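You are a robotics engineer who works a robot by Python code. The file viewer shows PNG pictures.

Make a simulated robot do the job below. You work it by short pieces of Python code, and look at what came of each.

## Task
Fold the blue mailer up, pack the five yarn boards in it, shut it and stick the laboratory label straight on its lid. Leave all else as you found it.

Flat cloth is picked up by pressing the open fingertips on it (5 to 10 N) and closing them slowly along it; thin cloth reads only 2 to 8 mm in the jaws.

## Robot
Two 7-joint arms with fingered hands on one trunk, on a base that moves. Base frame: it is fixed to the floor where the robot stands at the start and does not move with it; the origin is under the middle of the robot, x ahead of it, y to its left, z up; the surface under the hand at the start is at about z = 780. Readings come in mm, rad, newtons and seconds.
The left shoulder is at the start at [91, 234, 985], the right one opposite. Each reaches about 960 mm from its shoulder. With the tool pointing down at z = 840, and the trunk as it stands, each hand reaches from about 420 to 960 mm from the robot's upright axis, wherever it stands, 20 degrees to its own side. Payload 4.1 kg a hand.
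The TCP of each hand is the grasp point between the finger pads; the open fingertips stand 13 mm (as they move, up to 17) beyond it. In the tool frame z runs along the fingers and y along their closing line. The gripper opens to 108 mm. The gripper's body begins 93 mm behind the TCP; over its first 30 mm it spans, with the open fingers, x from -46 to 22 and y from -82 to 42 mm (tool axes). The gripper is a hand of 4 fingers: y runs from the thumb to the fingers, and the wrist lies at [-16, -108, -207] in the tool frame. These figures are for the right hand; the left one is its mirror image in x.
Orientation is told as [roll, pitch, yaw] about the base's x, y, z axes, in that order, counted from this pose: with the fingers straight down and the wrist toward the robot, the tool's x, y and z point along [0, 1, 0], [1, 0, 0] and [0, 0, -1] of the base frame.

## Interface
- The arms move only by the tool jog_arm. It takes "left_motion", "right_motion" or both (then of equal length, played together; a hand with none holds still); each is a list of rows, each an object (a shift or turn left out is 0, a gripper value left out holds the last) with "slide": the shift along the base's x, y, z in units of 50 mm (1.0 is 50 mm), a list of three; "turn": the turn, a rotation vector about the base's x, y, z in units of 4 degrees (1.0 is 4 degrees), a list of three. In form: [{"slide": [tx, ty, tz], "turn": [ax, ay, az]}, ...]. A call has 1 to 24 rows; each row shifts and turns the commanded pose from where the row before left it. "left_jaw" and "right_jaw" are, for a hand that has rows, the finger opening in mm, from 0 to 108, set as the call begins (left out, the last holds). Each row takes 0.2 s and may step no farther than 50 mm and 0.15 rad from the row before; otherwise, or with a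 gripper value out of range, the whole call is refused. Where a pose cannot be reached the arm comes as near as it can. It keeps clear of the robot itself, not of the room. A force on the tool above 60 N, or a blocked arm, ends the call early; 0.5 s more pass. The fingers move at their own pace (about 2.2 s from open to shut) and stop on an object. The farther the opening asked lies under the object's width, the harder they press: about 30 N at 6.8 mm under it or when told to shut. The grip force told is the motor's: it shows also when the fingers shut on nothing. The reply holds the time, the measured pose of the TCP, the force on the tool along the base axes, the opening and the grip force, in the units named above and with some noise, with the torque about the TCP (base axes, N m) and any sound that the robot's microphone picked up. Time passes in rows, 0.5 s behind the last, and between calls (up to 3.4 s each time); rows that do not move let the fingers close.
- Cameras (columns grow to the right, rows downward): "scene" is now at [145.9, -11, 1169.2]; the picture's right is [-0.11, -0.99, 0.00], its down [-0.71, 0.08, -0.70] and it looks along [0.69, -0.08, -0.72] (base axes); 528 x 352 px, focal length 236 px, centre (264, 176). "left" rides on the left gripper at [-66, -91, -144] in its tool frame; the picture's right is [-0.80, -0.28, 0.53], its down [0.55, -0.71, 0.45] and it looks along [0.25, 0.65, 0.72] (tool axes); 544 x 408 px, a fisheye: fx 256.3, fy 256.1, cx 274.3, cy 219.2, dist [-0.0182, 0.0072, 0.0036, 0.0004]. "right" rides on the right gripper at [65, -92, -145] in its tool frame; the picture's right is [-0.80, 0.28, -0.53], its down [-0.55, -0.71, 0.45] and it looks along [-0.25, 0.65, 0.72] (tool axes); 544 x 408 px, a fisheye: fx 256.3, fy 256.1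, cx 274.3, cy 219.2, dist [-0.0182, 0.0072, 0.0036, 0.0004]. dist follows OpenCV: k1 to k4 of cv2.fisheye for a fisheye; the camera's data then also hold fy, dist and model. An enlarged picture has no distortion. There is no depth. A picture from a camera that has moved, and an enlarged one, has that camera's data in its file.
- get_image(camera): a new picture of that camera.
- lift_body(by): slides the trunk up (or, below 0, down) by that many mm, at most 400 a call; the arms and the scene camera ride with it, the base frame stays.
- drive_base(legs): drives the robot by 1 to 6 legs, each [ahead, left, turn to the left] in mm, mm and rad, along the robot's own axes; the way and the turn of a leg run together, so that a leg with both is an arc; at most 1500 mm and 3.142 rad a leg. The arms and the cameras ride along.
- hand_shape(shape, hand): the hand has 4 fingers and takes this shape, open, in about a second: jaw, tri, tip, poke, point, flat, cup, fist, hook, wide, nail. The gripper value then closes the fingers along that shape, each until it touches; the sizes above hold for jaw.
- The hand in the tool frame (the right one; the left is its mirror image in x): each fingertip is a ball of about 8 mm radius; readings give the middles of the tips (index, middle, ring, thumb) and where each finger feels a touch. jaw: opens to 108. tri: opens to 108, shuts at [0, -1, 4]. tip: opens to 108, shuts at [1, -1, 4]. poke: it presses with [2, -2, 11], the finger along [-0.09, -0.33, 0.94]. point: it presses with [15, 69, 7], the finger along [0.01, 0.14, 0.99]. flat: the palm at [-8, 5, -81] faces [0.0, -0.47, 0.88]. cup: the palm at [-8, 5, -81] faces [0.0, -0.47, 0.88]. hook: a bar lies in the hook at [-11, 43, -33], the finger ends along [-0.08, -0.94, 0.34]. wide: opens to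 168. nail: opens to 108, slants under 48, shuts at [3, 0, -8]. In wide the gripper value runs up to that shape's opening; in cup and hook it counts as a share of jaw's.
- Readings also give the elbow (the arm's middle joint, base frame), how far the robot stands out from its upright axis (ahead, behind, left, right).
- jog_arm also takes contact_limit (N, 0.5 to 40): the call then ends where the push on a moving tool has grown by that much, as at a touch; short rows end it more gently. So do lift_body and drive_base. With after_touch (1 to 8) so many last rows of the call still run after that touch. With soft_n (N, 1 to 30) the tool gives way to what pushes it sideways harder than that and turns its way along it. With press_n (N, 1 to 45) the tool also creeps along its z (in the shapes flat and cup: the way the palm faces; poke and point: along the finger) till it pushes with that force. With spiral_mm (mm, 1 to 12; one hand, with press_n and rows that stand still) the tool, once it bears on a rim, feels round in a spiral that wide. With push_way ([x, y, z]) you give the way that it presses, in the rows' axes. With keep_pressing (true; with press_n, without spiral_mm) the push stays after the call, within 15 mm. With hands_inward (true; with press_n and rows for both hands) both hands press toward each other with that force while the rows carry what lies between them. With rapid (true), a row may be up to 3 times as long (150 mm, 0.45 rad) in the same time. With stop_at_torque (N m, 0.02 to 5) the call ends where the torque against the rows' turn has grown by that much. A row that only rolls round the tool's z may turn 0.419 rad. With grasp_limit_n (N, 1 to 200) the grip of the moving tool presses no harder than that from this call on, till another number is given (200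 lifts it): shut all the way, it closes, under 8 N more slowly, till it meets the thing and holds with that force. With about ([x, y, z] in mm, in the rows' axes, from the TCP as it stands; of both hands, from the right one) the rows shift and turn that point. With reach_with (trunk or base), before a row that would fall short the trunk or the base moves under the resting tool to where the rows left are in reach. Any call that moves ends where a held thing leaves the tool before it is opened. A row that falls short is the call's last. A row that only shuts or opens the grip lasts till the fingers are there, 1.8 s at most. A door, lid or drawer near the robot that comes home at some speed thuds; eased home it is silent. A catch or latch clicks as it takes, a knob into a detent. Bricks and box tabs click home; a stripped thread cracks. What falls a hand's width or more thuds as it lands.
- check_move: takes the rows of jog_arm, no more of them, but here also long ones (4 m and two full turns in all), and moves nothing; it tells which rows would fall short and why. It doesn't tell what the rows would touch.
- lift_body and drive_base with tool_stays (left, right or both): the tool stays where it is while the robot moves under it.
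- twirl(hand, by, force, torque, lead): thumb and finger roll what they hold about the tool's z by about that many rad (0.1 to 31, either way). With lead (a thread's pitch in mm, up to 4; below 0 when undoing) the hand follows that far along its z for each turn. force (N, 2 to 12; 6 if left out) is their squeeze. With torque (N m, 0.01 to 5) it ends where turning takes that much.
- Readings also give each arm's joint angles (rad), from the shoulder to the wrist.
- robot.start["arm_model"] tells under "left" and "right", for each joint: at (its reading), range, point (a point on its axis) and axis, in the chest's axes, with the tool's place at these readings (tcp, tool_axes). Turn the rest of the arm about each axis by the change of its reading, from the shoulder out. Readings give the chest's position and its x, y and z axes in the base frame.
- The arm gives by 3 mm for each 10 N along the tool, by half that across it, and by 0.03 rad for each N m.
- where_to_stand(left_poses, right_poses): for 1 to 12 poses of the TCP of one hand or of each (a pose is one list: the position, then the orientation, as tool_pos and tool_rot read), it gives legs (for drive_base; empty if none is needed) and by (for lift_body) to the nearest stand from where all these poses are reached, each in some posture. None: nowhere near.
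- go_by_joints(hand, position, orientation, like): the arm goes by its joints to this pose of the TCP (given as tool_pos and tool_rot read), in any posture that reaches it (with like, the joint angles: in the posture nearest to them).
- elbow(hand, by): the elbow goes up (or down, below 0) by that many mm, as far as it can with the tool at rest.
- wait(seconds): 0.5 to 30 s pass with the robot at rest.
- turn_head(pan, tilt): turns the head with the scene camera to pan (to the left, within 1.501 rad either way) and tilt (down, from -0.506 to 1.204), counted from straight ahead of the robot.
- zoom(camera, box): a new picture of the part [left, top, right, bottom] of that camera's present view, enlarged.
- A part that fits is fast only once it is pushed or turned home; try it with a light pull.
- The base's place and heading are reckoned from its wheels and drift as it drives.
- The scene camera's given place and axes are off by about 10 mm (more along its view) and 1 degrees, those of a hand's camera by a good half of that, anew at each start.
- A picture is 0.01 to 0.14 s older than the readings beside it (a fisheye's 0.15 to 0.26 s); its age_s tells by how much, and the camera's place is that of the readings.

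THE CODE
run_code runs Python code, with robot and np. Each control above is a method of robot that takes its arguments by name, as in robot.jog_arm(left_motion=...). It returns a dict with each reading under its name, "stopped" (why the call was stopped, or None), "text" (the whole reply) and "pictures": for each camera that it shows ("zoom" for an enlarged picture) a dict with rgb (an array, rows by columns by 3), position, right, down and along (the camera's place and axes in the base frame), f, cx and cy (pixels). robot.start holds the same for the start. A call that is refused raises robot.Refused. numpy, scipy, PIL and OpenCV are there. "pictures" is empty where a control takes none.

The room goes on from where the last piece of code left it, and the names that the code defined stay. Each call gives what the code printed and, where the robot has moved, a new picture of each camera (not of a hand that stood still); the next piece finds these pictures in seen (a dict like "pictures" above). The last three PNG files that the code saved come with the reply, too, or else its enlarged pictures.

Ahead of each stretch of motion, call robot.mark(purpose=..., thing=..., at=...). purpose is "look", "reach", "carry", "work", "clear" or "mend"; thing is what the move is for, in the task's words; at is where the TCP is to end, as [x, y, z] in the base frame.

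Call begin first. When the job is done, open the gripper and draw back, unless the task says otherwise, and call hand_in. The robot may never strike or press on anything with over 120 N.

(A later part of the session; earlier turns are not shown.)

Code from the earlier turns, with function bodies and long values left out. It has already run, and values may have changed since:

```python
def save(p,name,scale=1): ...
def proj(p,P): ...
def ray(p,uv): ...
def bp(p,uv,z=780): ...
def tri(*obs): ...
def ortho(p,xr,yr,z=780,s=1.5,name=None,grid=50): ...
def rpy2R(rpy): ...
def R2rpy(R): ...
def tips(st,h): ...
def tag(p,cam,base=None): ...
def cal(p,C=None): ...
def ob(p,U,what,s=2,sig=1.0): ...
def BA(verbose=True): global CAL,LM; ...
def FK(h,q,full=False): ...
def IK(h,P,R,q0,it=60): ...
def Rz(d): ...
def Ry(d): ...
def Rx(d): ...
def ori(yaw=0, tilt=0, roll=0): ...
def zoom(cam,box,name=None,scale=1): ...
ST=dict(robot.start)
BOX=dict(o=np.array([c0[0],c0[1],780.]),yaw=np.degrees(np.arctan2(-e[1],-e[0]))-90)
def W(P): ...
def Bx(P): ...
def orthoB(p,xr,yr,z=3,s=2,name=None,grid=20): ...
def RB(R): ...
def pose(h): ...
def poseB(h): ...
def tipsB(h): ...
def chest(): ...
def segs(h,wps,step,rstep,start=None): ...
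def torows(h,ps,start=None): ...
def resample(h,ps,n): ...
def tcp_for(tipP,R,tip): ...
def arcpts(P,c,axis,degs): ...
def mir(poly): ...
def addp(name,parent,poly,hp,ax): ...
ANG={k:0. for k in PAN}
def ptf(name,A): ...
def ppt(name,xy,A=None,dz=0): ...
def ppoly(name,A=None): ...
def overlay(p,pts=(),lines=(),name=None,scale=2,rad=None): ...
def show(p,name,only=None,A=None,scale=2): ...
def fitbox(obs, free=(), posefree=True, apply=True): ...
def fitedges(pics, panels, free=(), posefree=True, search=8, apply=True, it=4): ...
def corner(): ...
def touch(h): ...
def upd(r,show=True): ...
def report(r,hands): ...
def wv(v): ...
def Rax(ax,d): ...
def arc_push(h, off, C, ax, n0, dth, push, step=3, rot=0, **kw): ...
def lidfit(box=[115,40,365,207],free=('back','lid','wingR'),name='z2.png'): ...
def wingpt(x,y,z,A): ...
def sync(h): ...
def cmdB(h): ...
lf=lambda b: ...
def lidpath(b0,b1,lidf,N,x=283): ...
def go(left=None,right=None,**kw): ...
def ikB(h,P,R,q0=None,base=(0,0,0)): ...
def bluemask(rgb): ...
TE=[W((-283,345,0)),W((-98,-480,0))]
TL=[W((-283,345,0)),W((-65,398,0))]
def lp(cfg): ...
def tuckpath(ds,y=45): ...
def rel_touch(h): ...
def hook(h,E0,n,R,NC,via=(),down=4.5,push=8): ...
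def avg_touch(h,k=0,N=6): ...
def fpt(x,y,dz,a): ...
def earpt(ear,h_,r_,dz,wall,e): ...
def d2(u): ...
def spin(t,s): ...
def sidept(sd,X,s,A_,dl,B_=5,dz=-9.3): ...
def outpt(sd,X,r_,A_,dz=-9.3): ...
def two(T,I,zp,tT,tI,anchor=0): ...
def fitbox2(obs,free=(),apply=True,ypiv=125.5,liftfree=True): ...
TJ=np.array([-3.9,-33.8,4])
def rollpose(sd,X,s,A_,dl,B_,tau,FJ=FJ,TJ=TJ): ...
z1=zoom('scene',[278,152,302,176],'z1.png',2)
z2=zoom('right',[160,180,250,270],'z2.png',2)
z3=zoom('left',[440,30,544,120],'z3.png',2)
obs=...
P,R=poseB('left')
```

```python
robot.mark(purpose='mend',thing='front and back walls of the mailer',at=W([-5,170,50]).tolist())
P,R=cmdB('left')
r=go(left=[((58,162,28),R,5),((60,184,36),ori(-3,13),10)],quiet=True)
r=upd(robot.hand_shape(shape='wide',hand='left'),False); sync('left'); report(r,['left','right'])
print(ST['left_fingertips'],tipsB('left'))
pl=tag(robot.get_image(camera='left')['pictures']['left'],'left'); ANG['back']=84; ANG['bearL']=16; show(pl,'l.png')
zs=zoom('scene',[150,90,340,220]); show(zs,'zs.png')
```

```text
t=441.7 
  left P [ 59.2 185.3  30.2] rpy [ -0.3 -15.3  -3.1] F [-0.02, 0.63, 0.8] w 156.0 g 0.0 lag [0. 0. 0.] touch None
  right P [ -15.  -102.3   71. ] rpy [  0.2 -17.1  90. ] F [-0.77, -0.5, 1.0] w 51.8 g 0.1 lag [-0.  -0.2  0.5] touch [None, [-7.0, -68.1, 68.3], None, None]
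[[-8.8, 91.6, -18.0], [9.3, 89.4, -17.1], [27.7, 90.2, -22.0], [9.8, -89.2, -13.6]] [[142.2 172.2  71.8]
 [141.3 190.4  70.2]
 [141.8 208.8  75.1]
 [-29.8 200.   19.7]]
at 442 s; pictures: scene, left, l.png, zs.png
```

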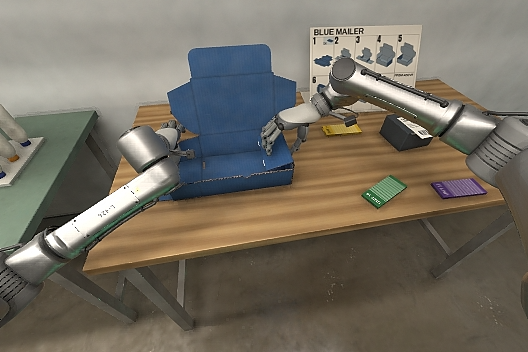

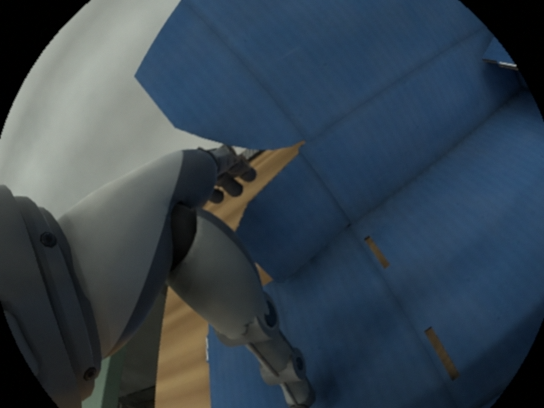

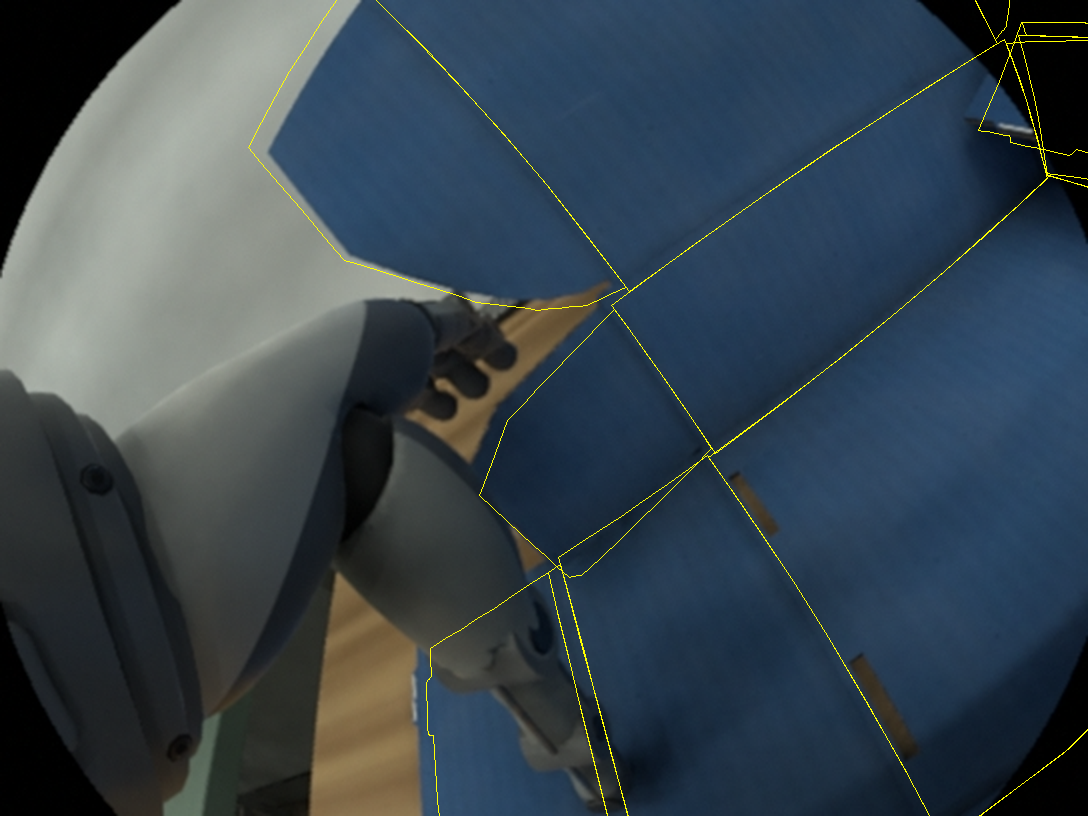

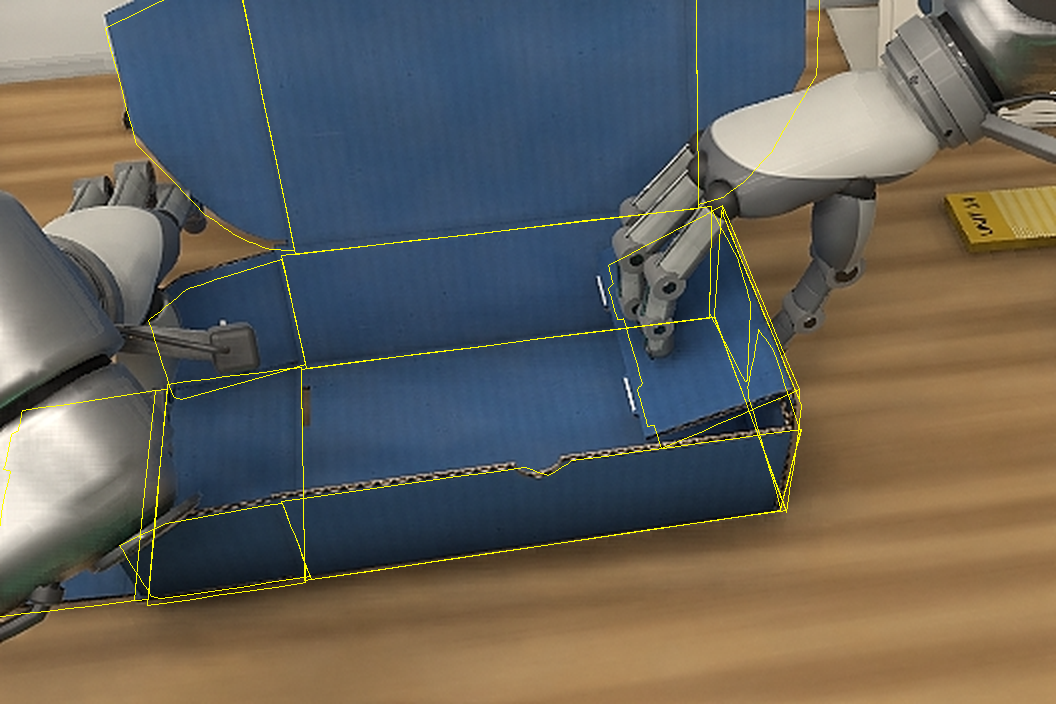

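```python
r=upd(robot.wait(seconds=0.5),False); report(r,['left']); print(ST['left_fingertips'])
ANG.update(inR=100,back=80)
obs=[(pl,(609,285),'lid',(158,114.5)),(pl,(701,449),'base',(81.5,122.5)),(pl,(268,152),'wingL',(287.5,182)),(pl,(351,254),'wingL',(228.5,182)),(pl,(735,474),'base',(58,119)),(pl,(912,756),'base',(-58,119)),(pl,(419,650),'inL',(75.7,283)),(pl,(556,566),'bearL',(86,197)),(pl,(497,409),'bearL',(152.8,174.4)),(pl,(968,119),'inR',(75.7,-283)),
(zs,(571,458),'front',(-158.3,-11)),(zs,(795,427),'front',(-158.3,-122.3)),(zs,(779,508),'base',(-81.5,-124)),(zs,(284,245),'lid',(158,114.5)),(zs,(308,388),'base',(58,119)),(zs,(650,436),'inR',(-75.7,-283))]
fitbox2(obs,free=['front','back','lid','inR','bearL'],liftfree=False)
print(ppoly('bearL').round(),ppoly('fearL').round(),ppoly('wingL').round(),tipsB('left'),tipsB('right'))
```

```text
t=442.4 
  left P [ 59.1 185.4  30. ] rpy [ -0.3 -15.3  -3.1] F [0.01, 0.07, 0.03] w 167.9 g 0.1 lag [ 0.  -0.1  0.2] touch None
  right F [-0.5  0.5  1.3]
[[-8.7, 91.4, -18.6], [9.1, 91.7, -19.0], [28.2, 91.9, -22.5], [9.5, -89.5, -17.0]]
shift [3.04, 2.86, 0.09] lift -0.00 {'front': 77.8, 'back': 77.5, 'lid': -2.6, 'inR': 103.1, 'bearL': 12.3} res [4.1, 3.5, 2.9, 3.8, 4.8, 2.3, 4.1, 3.0, 0.9, 2.7, 2.9, 0.3, 1.3, 3.2, 1.8, 0.2]
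[[ 82. 122.   5.]
 [ 67. 193.   9.]
 [ 67. 197.  12.]
 [ 78. 197.  63.]
 [ 86. 173.  74.]
 [ 98. 122.  75.]] [[-82. 122.   5.]
 [-82. 195.   5.]
 [-83. 199.   9.]
 [-94. 199.  59.]
 [-97. 174.  72.]
 [-97. 122.  76.]] [[ 99. 114.  79.]
 [ 99. 129.  82.]
 [102. 143.  90.]
 [106. 157. 105.]
 [117. 182. 145.]
 [132. 182. 202.]
 [138. 114. 225.]] [[139.  169.3  72.1]
 [140.2 187.1  72.5]
 [140.6 206.2  75.8]
 [-33.7 197.1  22.7]] [[ -26.5  -73.    77.6]
 [  -7.8  -72.5   77.1]
 [   8.2  -72.1   80.4]
 [ -15.  -136.7   58.7]]
at 442 s; pictures: scene
```

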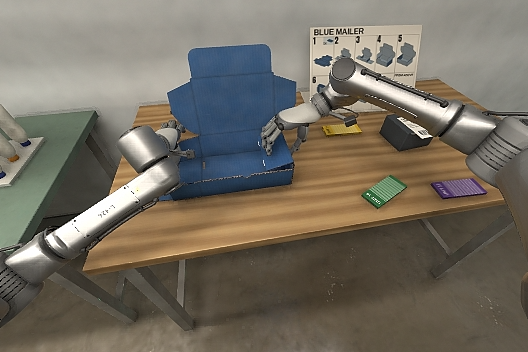

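```python
IW=np.array([-8.7,91.4,-18.6]); TW=np.array([9.5,-89.5,-17.0])
w=[]
for b,yw,tl,st in [((128,190,62),-2,7,14),((100,192,56),-1,0,14),((77,192,55),0,0,9),((77,180,59),0,0,6),((78,164,63),1,0,6)]:
    R=ori(yw,tl); P=tcp_for(b,R,IW); print(P,'thumb',P+R@TW); w.append((P,R,st))
robot.mark(purpose='mend',thing='front and back walls of the mailer',at=W(w[-1][0]).tolist())
r=go(left=w,contact_limit=5)
print(tipsB('left'))
pl=tag(robot.get_image(camera='left')['pictures']['left'],'left'); ANG['back']=86; ANG['bearL']=25; show(pl,'l.png')
zs=zoom('scene',[150,90,340,220]); show(zs,'zs.png')
```

```text
[ 39.9 201.8  32.4] thumb [-50.6 214.4  38.4]
[  8.8 202.3  37.4] thumb [-80.6 213.4  54.4]
[-14.4 200.7  36.4] thumb [-103.9  210.2   53.4]
[-14.4 188.7  40.4] thumb [-103.9  198.2   57.4]
[-13.5 171.1  44.4] thumb [-103.2  179.    61.4]
t=447.8 stopped in row 15 (left hand): the force on the tool changed by as much as was asked; the commanded pose now lies on the row's line, as far along as the tool got
  left P [-12.5 174.7  43.2] rpy [0.1 0.2 0.4] F [-0.31, 2.55, 0.1] w 167.8 g 0.0 lag [ 0.  -0.4 -0. ] touch [[68.8, 159.1, 100.8], None, None, [-96.7, 176.1, 63.8]]
  right F [ 0.4 -3.1  0. ]
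[[  79.   166.7   61.4]
 [  79.2  184.5   61.9]
 [  79.3  203.6   65.4]
 [-102.9  184.9   60.9]]
at 448 s; pictures: scene, right, left, l.png, zs.png
```

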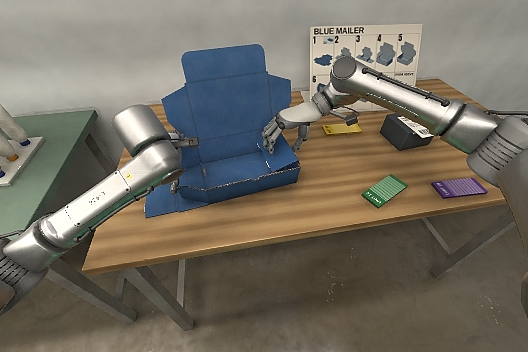

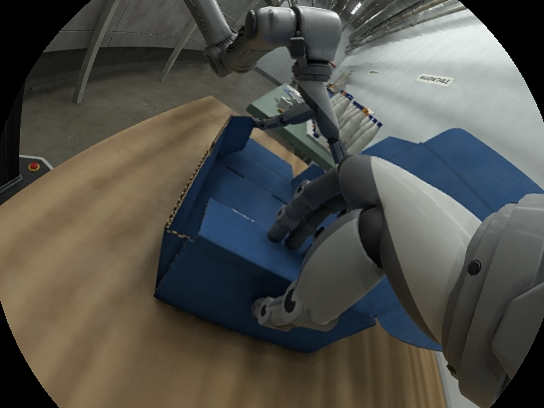

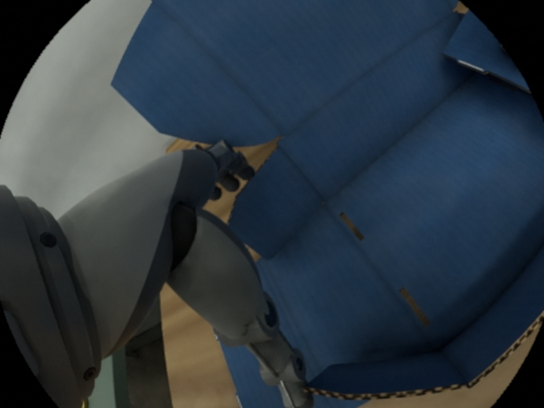

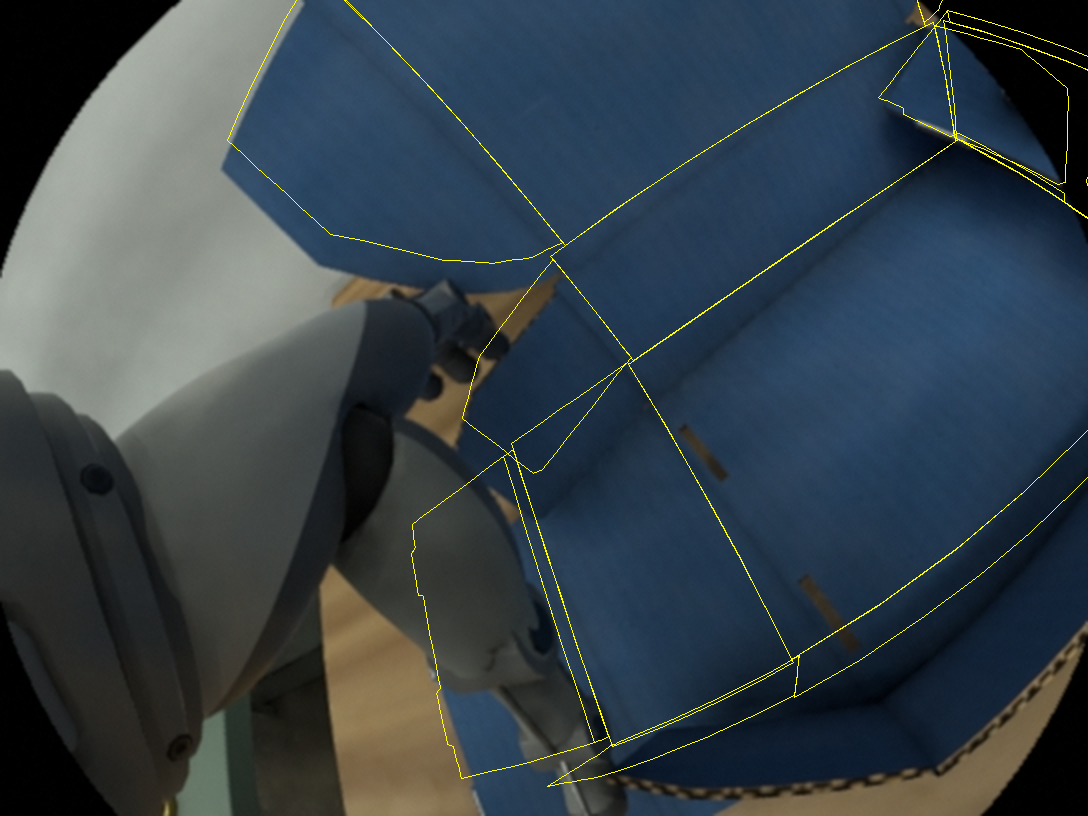

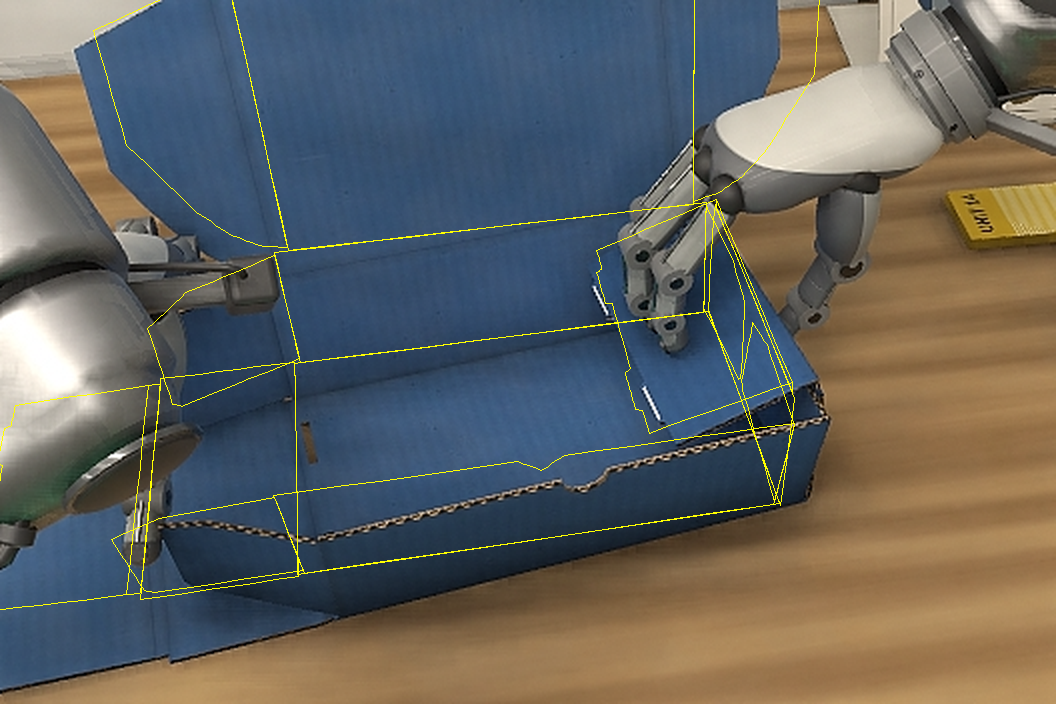

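```python
ANG.update(fearL=25,back=80,bearL=14)
obs=[(pl,(560,275),'lid',(158,114.5)),(pl,(647,408),'base',(81.5,122.5)),(pl,(221,168),'wingL',(287.5,182)),(pl,(321,265),'wingL',(228.5,182)),(pl,(685,427),'base',(58,119)),(pl,(856,650),'base',(-58,119)),(pl,(529,520),'bearL',(86,197)),(pl,(466,406),'bearL',(152.8,174.4)),(pl,(887,108),'inR',(75.7,-283)),
(pl,(941,773),'front',(-158.3,122.3)),(pl,(884,700),'base',(-81.5,122.3)),(pl,(612,778),'fearL',(-140,199)),
(zs,(612,469),'front',(-158.3,-11)),(zs,(828,419),'front',(-158.3,-122.3)),(zs,(808,498),'base',(-81.5,-124)),(zs,(312,541),'front',(-158.3,122.3)),(zs,(306,424),'base',(58,119)),(zs,(680,442),'inR',(-75.7,-283)),(zs,(171,662),'outL',(-83,202.5)),(zs,(187,583),'fearL',(-86,197))]
fitbox2(obs,free=['front','back','lid','inR','bearL','fearL'],liftfree=False)
show(pl,'l.png'); show(zs,'zs.png')
print(BOX,ppoly('bearL').round(),ppoly('fearL').round(),ppoly('wingL').round(),tipsB('left'),touch('left'),tipsB('right'),np.degrees(R2rpy(poseB('right')[1])),np.degrees(R2rpy(poseB('left')[1])),Bx(chest()[0]))
print('TE',Bx(np.array(TE)).round(),'TL',Bx(np.array(TL)).round())
```

```text
shift [-15.38, -5.8, 7.7] lift -0.00 {'front': 77.5, 'back': 72.7, 'lid': 1.5, 'inR': 104.2, 'bearL': 12.8, 'fearL': 29.1} res [2.9, 2.8, 3.6, 2.8, 3.7, 2.9, 4.7, 9.1, 0.6, 2.2, 2.5, 0.5, 1.5, 1.6, 1.9, 4.2, 1.3, 2.2, 1.8, 3.1]
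{'o': array([605.6, 224.3, 780. ]), 'yaw': np.float64(-12.68533839834115)} [[ 82. 122.   5.]
 [ 67. 193.  10.]
 [ 67. 197.  14.]
 [ 83. 197.  63.]
 [ 92. 173.  74.]
 [104. 122.  73.]] [[-82. 122.   5.]
 [-48. 186.  13.]
 [-47. 189.  17.]
 [-58. 189.  67.]
 [-72. 168.  77.]
 [-98. 122.  76.]] [[105. 114.  77.]
 [106. 129.  80.]
 [108. 143.  89.]
 [112. 157. 103.]
 [123. 182. 143.]
 [139. 182. 200.]
 [146. 114. 223.]] [[116.7 158.3  61.4]
 [119.2 175.9  61.9]
 [121.8 194.8  65.4]
 [-61.2 200.7  60.9]] [[105.6, 152.2, 100.8], None, None, [-56.3, 191.2, 63.8]] [[ -18.3  -72.8   75.9]
 [  -0.5  -70.8   76.2]
 [  14.5  -78.4   78.5]
 [ -16.5 -133.3   57.8]] [  0.2 -17.   82.3] [ 0.1  0.2 -7.3] [-630.6  157.1  306.7]
TE [[-166.  414.    0.]
 [-288. -422.    0.]] TL [[-166.  414.    0.]
 [  57.  386.    0.]]
at 448 s; pictures: l.png, zs.png
```

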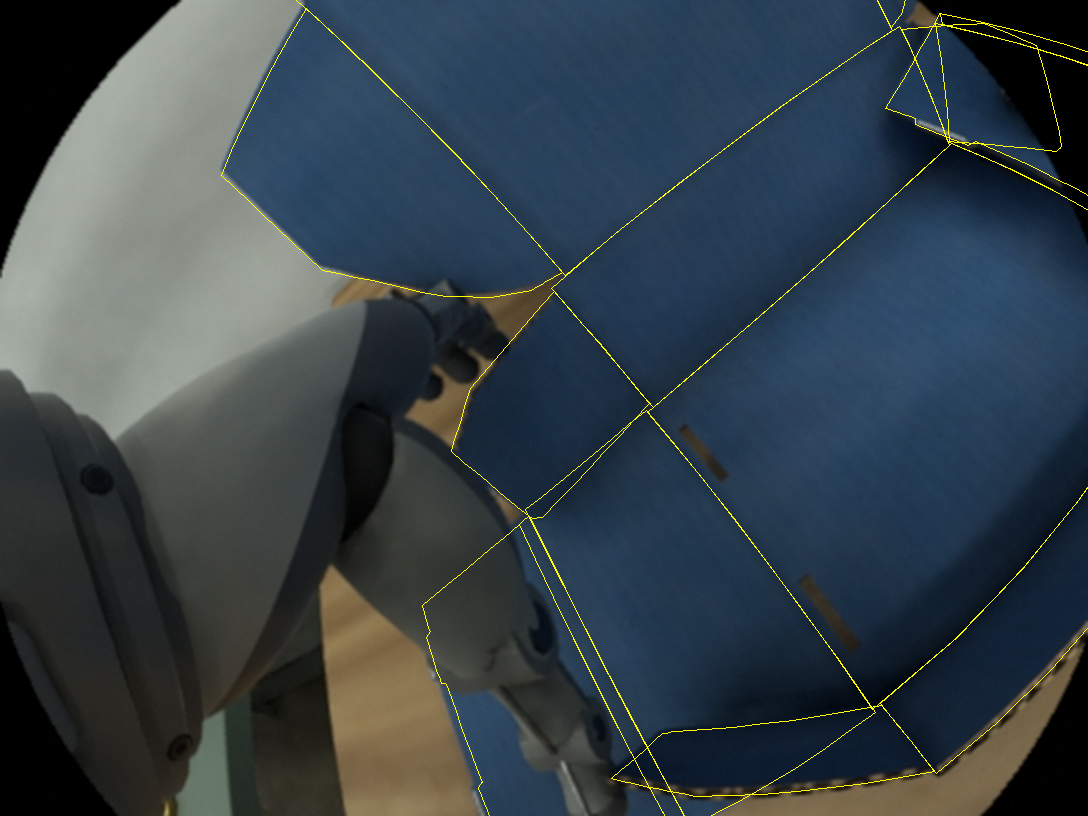

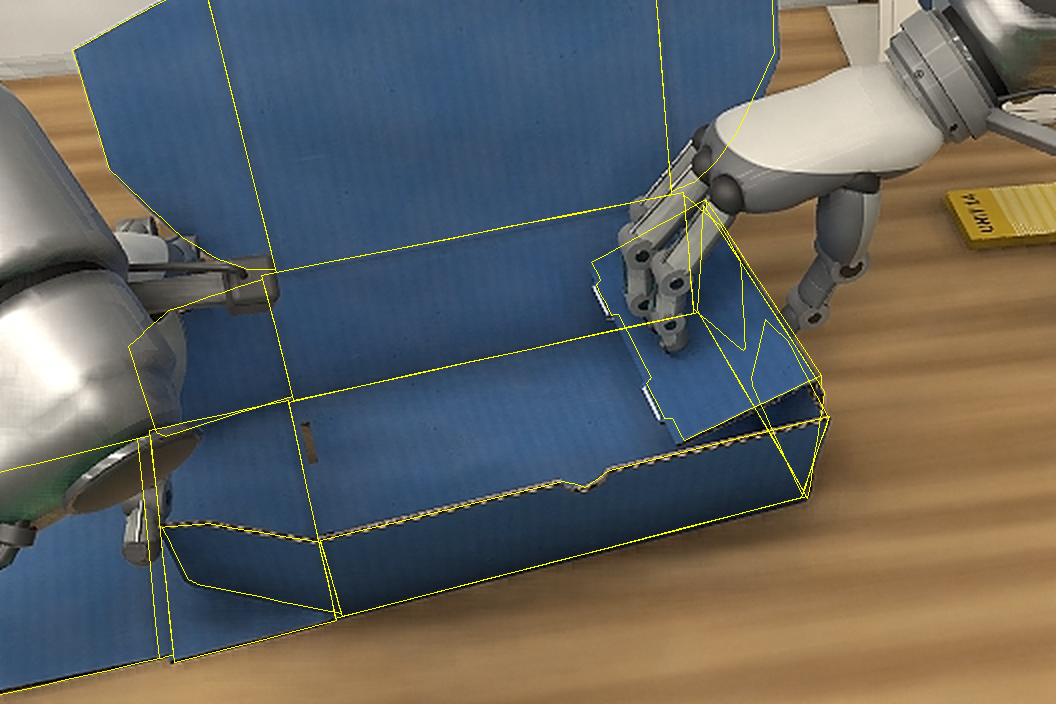

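```python
sync('left'); sync('right')
w=[]
for T,Yi in [((-75,198,61),161),((-86,187,61),162),((-92,166,62),162),((-96,143,62),162),((-97,128,62),162)]:
    T=np.array(T,float); I=np.array([T[0]+np.sqrt(181.8**2-(Yi-T[1])**2),Yi,63])
    P,R=two(T,I,(0,0,-1),TW,IW); print(I,np.degrees(R2rpy(R))); w.append((P,R,7))
Rr=ori(84,25); Pr=tcp_for((-16.5,-134.5,58),Rr,TJ)
robot.mark(purpose='mend',thing='front and back walls of the mailer',at=W(w[-1][0]).tolist())
r=go(right=[(Pr,Rr,3)],quiet=True)
r=go(left=w,contact_limit=5)
print(tipsB('left'))
pl=tag(robot.get_image(camera='left')['pictures']['left'],'left'); ANG.update(back=85,bearL=25,fearL=15,front=80,inR=95); show(pl,'l.png')
zs=zoom('scene',[150,90,340,220]); show(zs,'zs.png')
```

```text
[103. 161.  63.] [-0.  -0.1 -6. ]
[ 94.1 162.   63. ] [-0.  -0.1 -2.2]
[ 89.8 162.   63. ] [0.  0.2 4.5]
[ 84.8 162.   63. ] [ 0.   0.2 11.7]
[ 81.6 162.   63. ] [ 0.   0.2 16.5]
t=451.6 stopped in row 7 (left hand): the force on the tool changed by as much as was asked; the commanded pose now lies on the row's line, as far along as the tool got
  left P [ -0.3 173.4  43.6] rpy [0.2 0.1 0.4] F [0.03, 4.41, 0.0] w 166.9 g 0.0 lag [-0.  -0.7  0. ] touch [[80.0, 158.2, 102.6], None, None, [-83.8, 174.6, 63.9]]
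  right F [ 0.8 -3.9  0.4]
[[ 90.7 166.5  62.1]
 [ 91.3 183.1  62.5]
 [ 91.4 202.2  66.1]
 [-90.5 181.9  59.4]]
at 452 s; pictures: scene, right, left, l.png, zs.png
```

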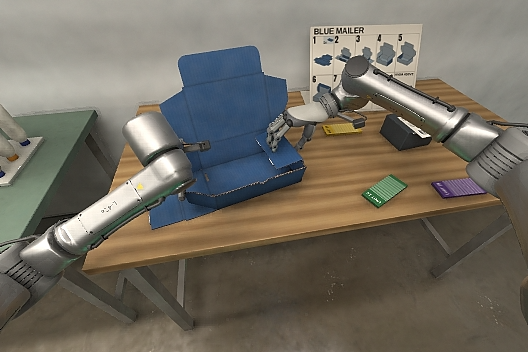

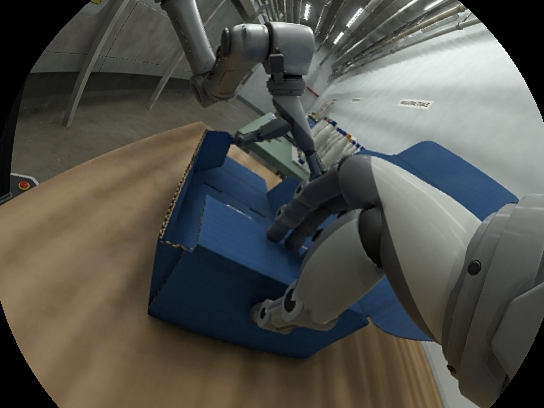

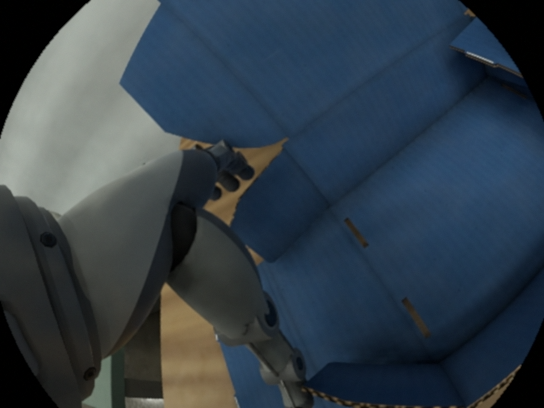

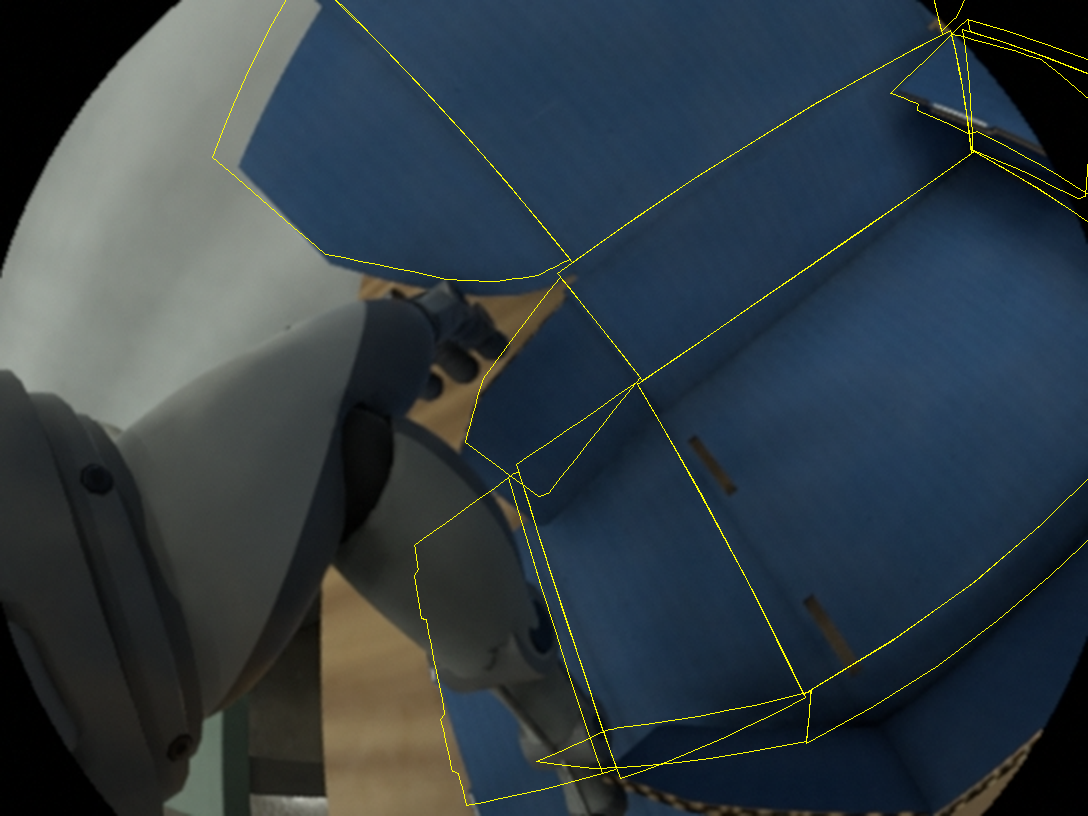

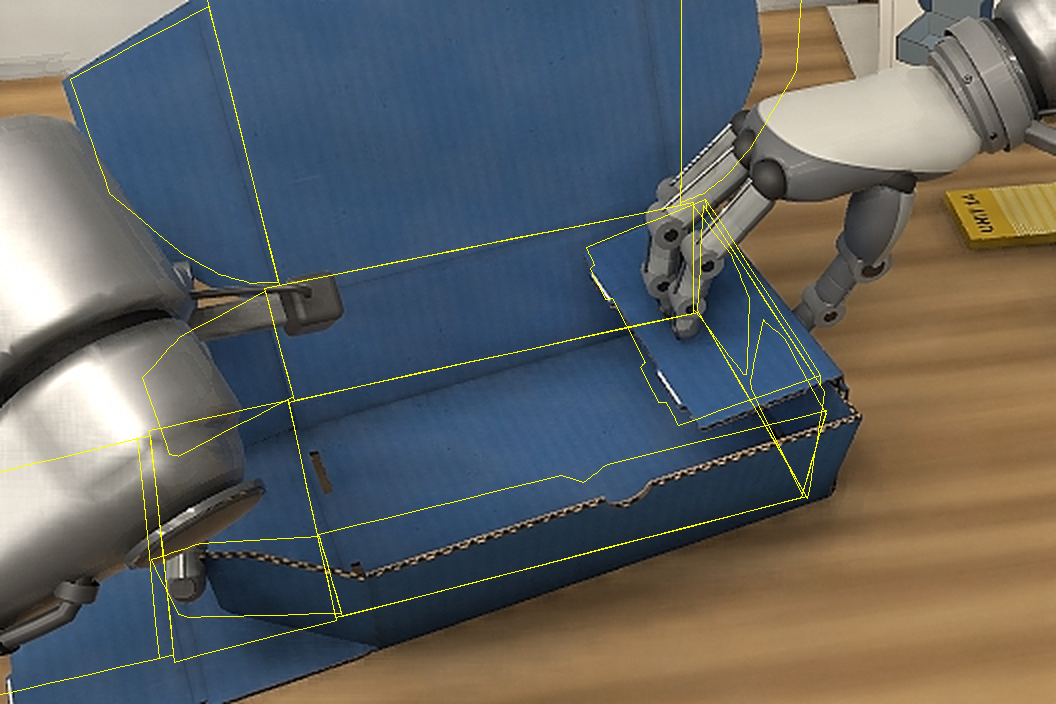

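```python
ANG.update(fearL=33,back=73,bearL=13,front=77,inR=95)
obs=[(pl,(578,276),'lid',(158,114.5)),(pl,(661,414),'base',(81.5,122.5)),(pl,(240,165),'wingL',(287.5,182)),(pl,(333,265),'wingL',(228.5,182)),(pl,(694,438),'base',(58,119)),(pl,(856,670),'base',(-58,119)),(pl,(541,526),'bearL',(86,197)),(pl,(477,406),'bearL',(152.8,174.4)),(pl,(899,91),'inR',(75.7,-283)),
(pl,(884,728),'base',(-81.5,122.3)),(pl,(612,774),'fearL',(-140,199)),
(zs,(651,484),'front',(-158.3,-11)),(zs,(860,416),'front',(-158.3,-122.3)),(zs,(834,493),'base',(-81.5,-124)),(zs,(364,577),'front',(-158.3,122.3)),(zs,(314,452),'base',(58,119)),(zs,(701,429),'inR',(-75.7,-283)),(zs,(378,650),'base',(-81.5,124)),(zs,(226,612),'fearL',(-86,197))]
fitbox2(obs,free=['front','back','lid','inR','bearL','fearL'],liftfree=False)
print(BOX,tipsB('left'),touch('left'),tipsB('right'),touch('right'),np.degrees(R2rpy(poseB('right')[1])),np.degrees(R2rpy(poseB('left')[1])),Bx(chest()[0]))
print('TE',Bx(np.array(TE)).round(),'TL',Bx(np.array(TL)).round())
```

```text
shift [-13.5, -6.45, 5.21] lift -0.00 {'front': 76.2, 'back': 73.0, 'lid': -3.9, 'inR': 91.6, 'bearL': 14.0, 'fearL': 34.9} res [2.5, 1.2, 2.9, 1.1, 3.4, 2.8, 1.8, 6.1, 1.5, 4.3, 3.8, 0.3, 0.8, 2.7, 1.9, 1.9, 4.6, 1.0, 2.3]
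{'o': array([591., 221., 780.]), 'yaw': np.float64(-7.471180969223092)} [[119.4 162.7  62.1]
 [121.6 179.2  62.5]
 [123.4 198.2  66.1]
 [-59.5 194.6  59.4]] [[108.0, 155.5, 102.6], None, None, [-53.6, 186.7, 63.9]] [[ -16.3  -68.4   85.4]
 [   2.4  -69.5   87.3]
 [  17.1  -79.6   88.5]
 [ -16.6 -131.6   60. ]] [[-15.9, -69.7, 78.3], [7.9, -68.0, 80.1], [22.6, -78.0, 81.5], [-17.0, -124.2, 58.6]] [ -0.2 -24.8  78.6] [ 0.2  0.1 -4.8] [-599.8  218.9  306.6]
TE [[-113.  433.    0.]
 [-311. -389.    0.]] TL [[-113.  433.    0.]
 [ 106.  384.    0.]]
at 452 s; pictures: none, as the robot has not moved
```

```python
sync('left'); P,R=cmdB('left'); Cc=np.array([-15,-110,0.])
w=[(Cc+Rz(-a)@(P-Cc)+[0,0.1*a,0],Rz(-a)@R,12) for a in (4,8,12.5)]
robot.mark(purpose='mend',thing='mailer, turned back from the table edge',at=W(w[-1][0]).tolist())
r=go(left=w)
sync('right'); P,R=cmdB('right')
Rr=Rz(np.degrees(R2rpy(R))[2]-90)@ori(90,17); Pr=tcp_for(P+R@TJ+[0,-1,0],Rr,TJ)
robot.mark(purpose='work',thing='mailer, held down by its right wall',at=W(Pr).tolist())
r=go(right=[(Pr,Rr,3)],hold=7,press_n=20,push_way=[0,0,-1],keep_pressing=True)
P,R=cmdB('left')
robot.mark(purpose='clear',thing='left ears of the mailer',at=W(P+[0,35,0]).tolist())
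r=go(left=[(P+Rz(-12.5)@[-8,32,-6],R,12)])
pl=tag(robot.get_image(camera='left')['pictures']['left'],'left'); save(pl,'l.png',2)
zs=zoom('scene',[150,90,340,220],'zs.png',2)
```

```text
t=453.3 
  left P [ 90.7 162.2  43.3] rpy [ -0.1   0.2 -16.2] F [1.65, 2.03, -0.2] w 167.1 g 0.1 lag [-0.2 -0.2  0.3] touch [[163.0, 123.0, 101.7], None, None, [11.8, 188.2, 64.2]]
  right F [-0.3 -2.7  0.8]
t=455.4 
  left F [ 0.8  3.4 -1.4]
  right P [-13.3 -97.3  75.6] rpy [ -0.2 -18.2  78.5] F [-3.15, -5.18, 19.51] w 51.1 g 0.4 lag [ 0.7  1.7 -5.8] touch [[-19.1, -61.9, 72.2], [0.8, -69.0, 75.1], [22.3, -77.9, 74.8], [-14.5, -125.5, 59.7]]
t=457.2 
  left P [ 90.9 194.9  38.2] rpy [  0.   -0.1 -16. ] F [-0.07, 0.5, -0.1] w 167.9 g 0.1 lag [-1.2  0.1 -0.6] touch None
  right F [-3.6 -6.3 20.4]
at 457 s; pictures: scene, right, left, l.png, zs.png
```

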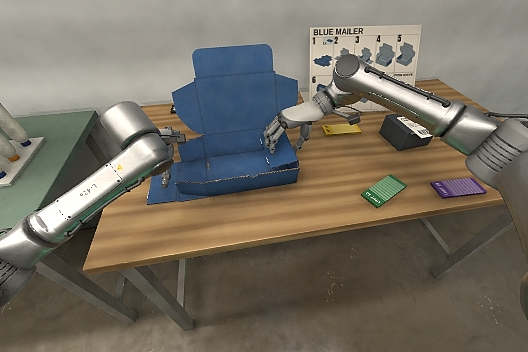

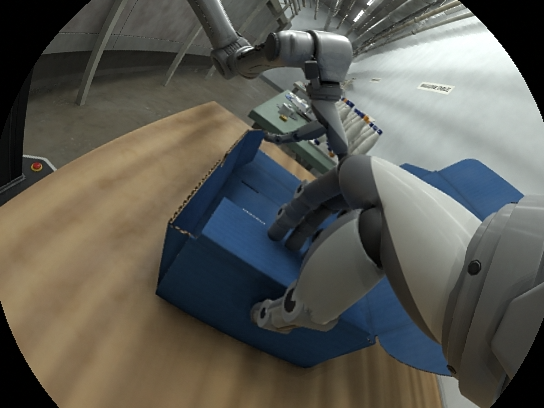

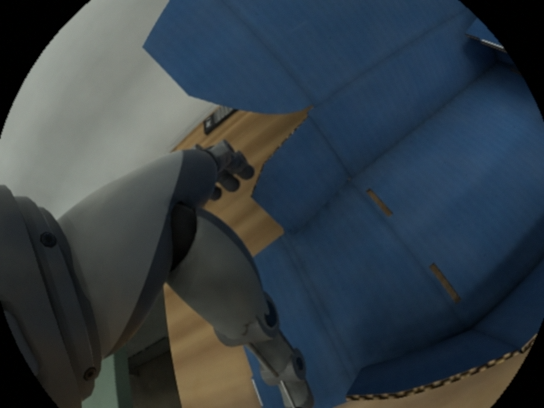

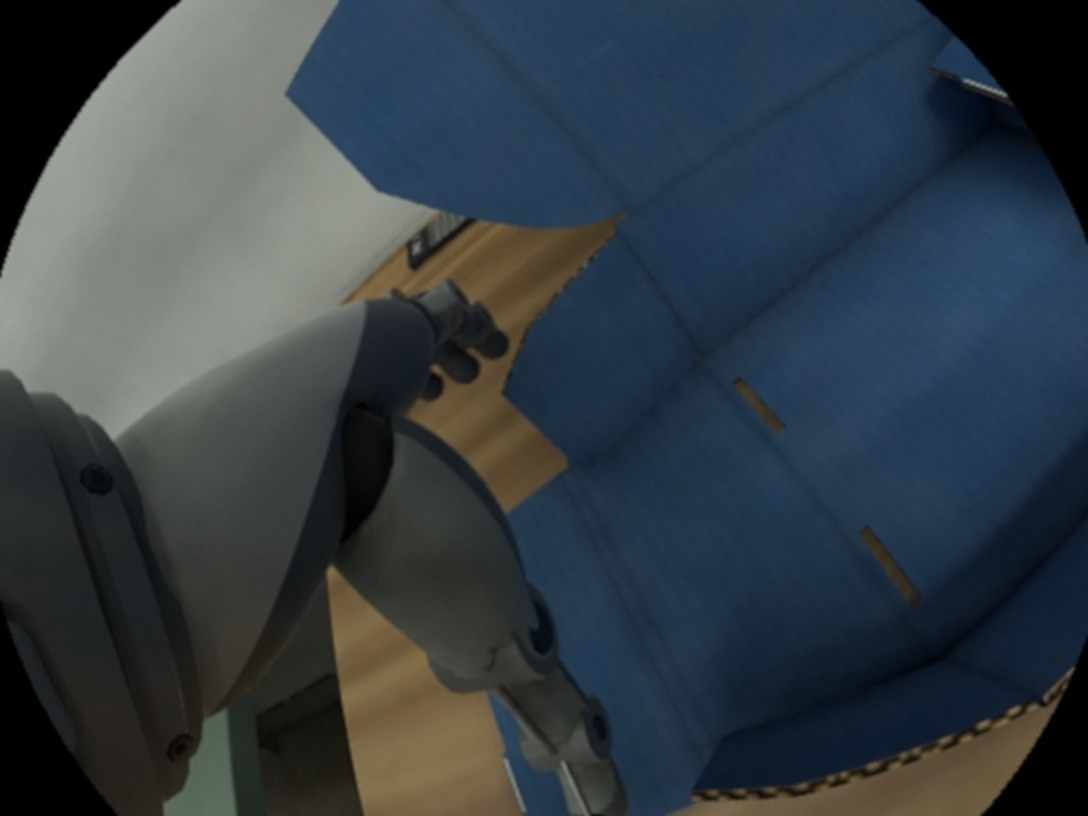

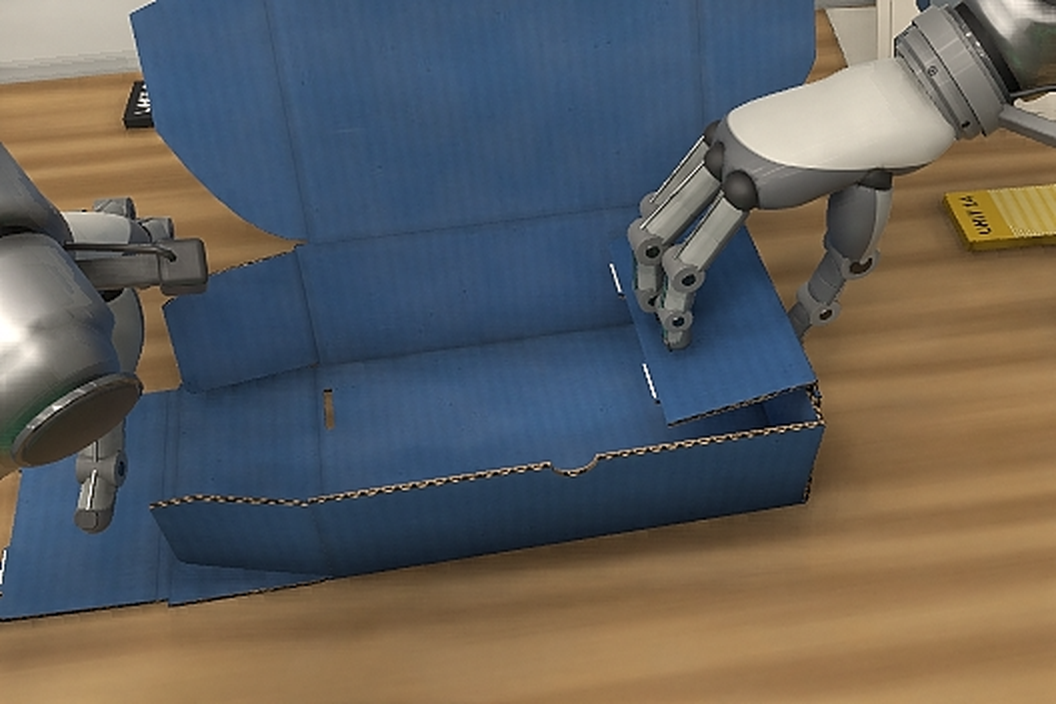

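```python
ANG.update(fearL=19,back=74,bearL=13,front=76,inR=100)
obs=[(pl,(626,211),'lid',(158,114.5)),(pl,(698,358),'base',(81.5,122.5)),(pl,(286,93),'wingL',(287.5,182)),(pl,(378,189),'wingL',(228.5,182)),(pl,(738,380),'base',(58,119)),(pl,(916,602),'base',(-58,119)),(pl,(504,392),'bearL',(140,199)),(pl,(934,70),'inR',(75.7,-283)),
(pl,(945,656),'base',(-81.5,122.3)),(pl,(694,795),'fearL',(-140,199)),(pl,(1043,701),'front',(-158.3,122.3)),
(zs,(599,457),'front',(-158.3,-11)),(zs,(824,424),'front',(-158.3,-122.3)),(zs,(806,501),'base',(-81.5,-124)),(zs,(306,502),'front',(-158.3,122.3)),(zs,(328,390),'base',(58,119)),(zs,(669,423),'inR',(-75.7,-283)),(zs,(169,606),'outL',(-83,202.5)),(zs,(150,506),'fearL',(-140,199)),(zs,(163,305),'bearL',(140,199)),(zs,(304,243),'lid',(158,114.5))]
fitbox2(obs,free=['front','back','lid','inR','bearL','fearL'],liftfree=False)
show(zs,'zs.png'); show(pl,'l.png')
print(BOX,tipsB('left'),tipsB('right'),np.degrees(R2rpy(poseB('right')[1])),poseB('left')[0],np.degrees(R2rpy(poseB('left')[1])),Bx(chest()[0]))
for e in (13,20,30,45,60,75,90,105,120,135):
    print(e,earpt('fearL',40,58,-9.3,78,e).round(),earpt('bearL',40,58,-9.3,76,e).round())
```

```text
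shift [24.38, -5.61, -11.9] lift -0.00 {'front': 76.5, 'back': 73.7, 'lid': -2.7, 'inR': 98.2, 'bearL': 14.8, 'fearL': 15.5} res [3.1, 3.1, 1.8, 2.9, 2.6, 3.5, 0.4, 1.1, 3.0, 0.3, 2.8, 0.6, 0.9, 1.2, 2.0, 1.6, 3.5, 2.0, 1.6, 1.5, 4.0]
{'o': array([614.5, 212.2, 780. ]), 'yaw': np.float64(-19.37441560516527)} [[116.  195.6  58. ]
 [115.8 212.5  57.4]
 [117.3 231.5  60.9]
 [-65.4 226.1  53.7]] [[ -26.   -67.7   79.5]
 [  -7.5  -67.9   80.5]
 [   9.2  -74.2   81.9]
 [ -13.6 -133.9   59.7]] [ -0.4 -18.   90.4] [ 23.7 209.9  38.2] [ 0.  -0.1 -4.1] [-658.6   91.3  307.1]
13 [-86. 181.  42.] [ 87. 181.  42.]
20 [-79. 180.  44.] [ 80. 180.  44.]
30 [-69. 177.  46.] [ 71. 177.  46.]
45 [-56. 170.  49.] [ 58. 170.  49.]
60 [-45. 159.  51.] [ 47. 159.  52.]
75 [-37. 146.  53.] [ 39. 146.  54.]
90 [-33. 132.  53.] [ 35. 132.  55.]
105 [-33. 116.  54.] [ 34. 116.  55.]
120 [-36. 101.  53.] [ 38. 101.  54.]
135 [-43.  88.  51.] [45. 88. 53.]
at 457 s; pictures: zs.png, l.png
```

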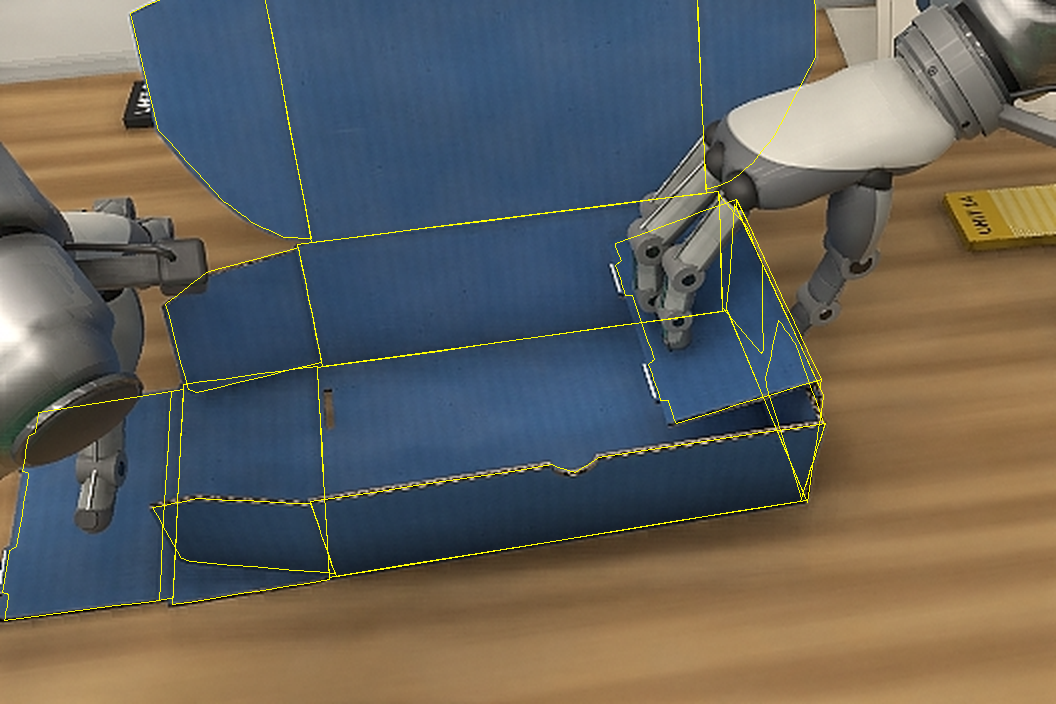

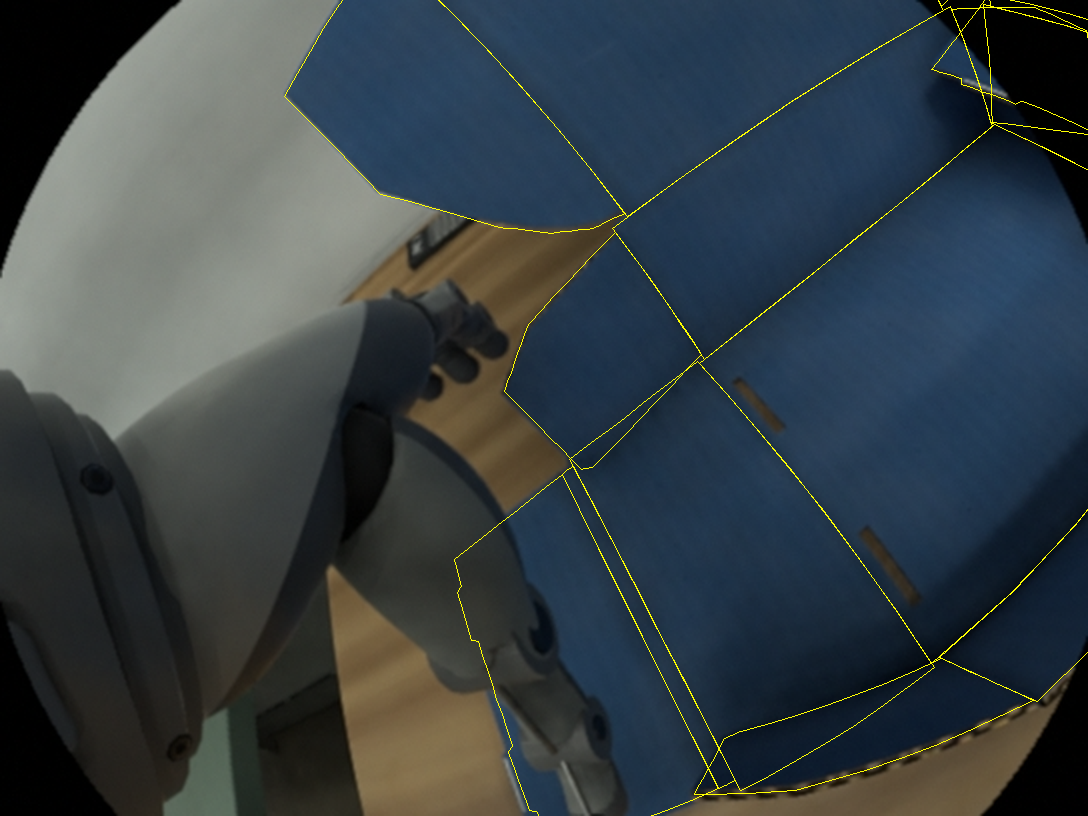

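```python
sync('left')
w=[]
for I,T,st in [((100,214,58),(-82,220,57),14),((90,209,58),(-92,211,58),10),((90,183,58),(-92,183,58),9)]:
    w.append(two(T,I,(0,0,-1),TW,IW)+(st,))
print(w[-1][0],np.degrees(R2rpy(w[-1][1])))
robot.mark(purpose='reach',thing='both left ears of the mailer',at=W(w[-1][0]).tolist())
r=go(left=w,contact_limit=6)
if not r['stopped']:
    robot.mark(purpose='work',thing='both left ears of the mailer',at=W([1,90,64]).tolist())
    r=go(left=[((0,174,50),ori(6.5),6),((1,163,59),ori(7.5),5)],hold=5,left_jaw=104)
print(tipsB('left'),ST['left_fingertips'])
pl=tag(robot.get_image(camera='left')['pictures']['left'],'left'); ANG.update(fearL=45,bearL=45); show(pl,'l.png',only=['fearL','bearL','base','front','back'])
```

```text
[ -2.2 182.5  40.2] [0.1 0.5 5.7]
t=459.6 stopped in row 7 (left hand): the force on the tool changed by as much as was asked; the commanded pose now lies on the row's line, as far along as the tool got
  left P [ -3.2 202.7  40.8] rpy [-0.2  0.7  4.9] F [-0.46, 1.32, 1.9] w 167.9 g 0.1 lag [ 0.1 -0.2 -0.6] touch [None, None, None, [-73.4, 197.0, 63.3]]
  right F [-0.8 -4.2 18.4]
[[ 90.5 203.1  59.2]
 [ 87.6 219.7  58.6]
 [ 86.2 237.5  62.6]
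 [-93.3 206.4  57.8]] [[-7.7, 93.1, -19.6], [9.1, 91.7, -19.0], [26.9, 91.8, -23.1], [11.4, -89.7, -15.9]]
at 460 s; pictures: scene, left, l.png
```

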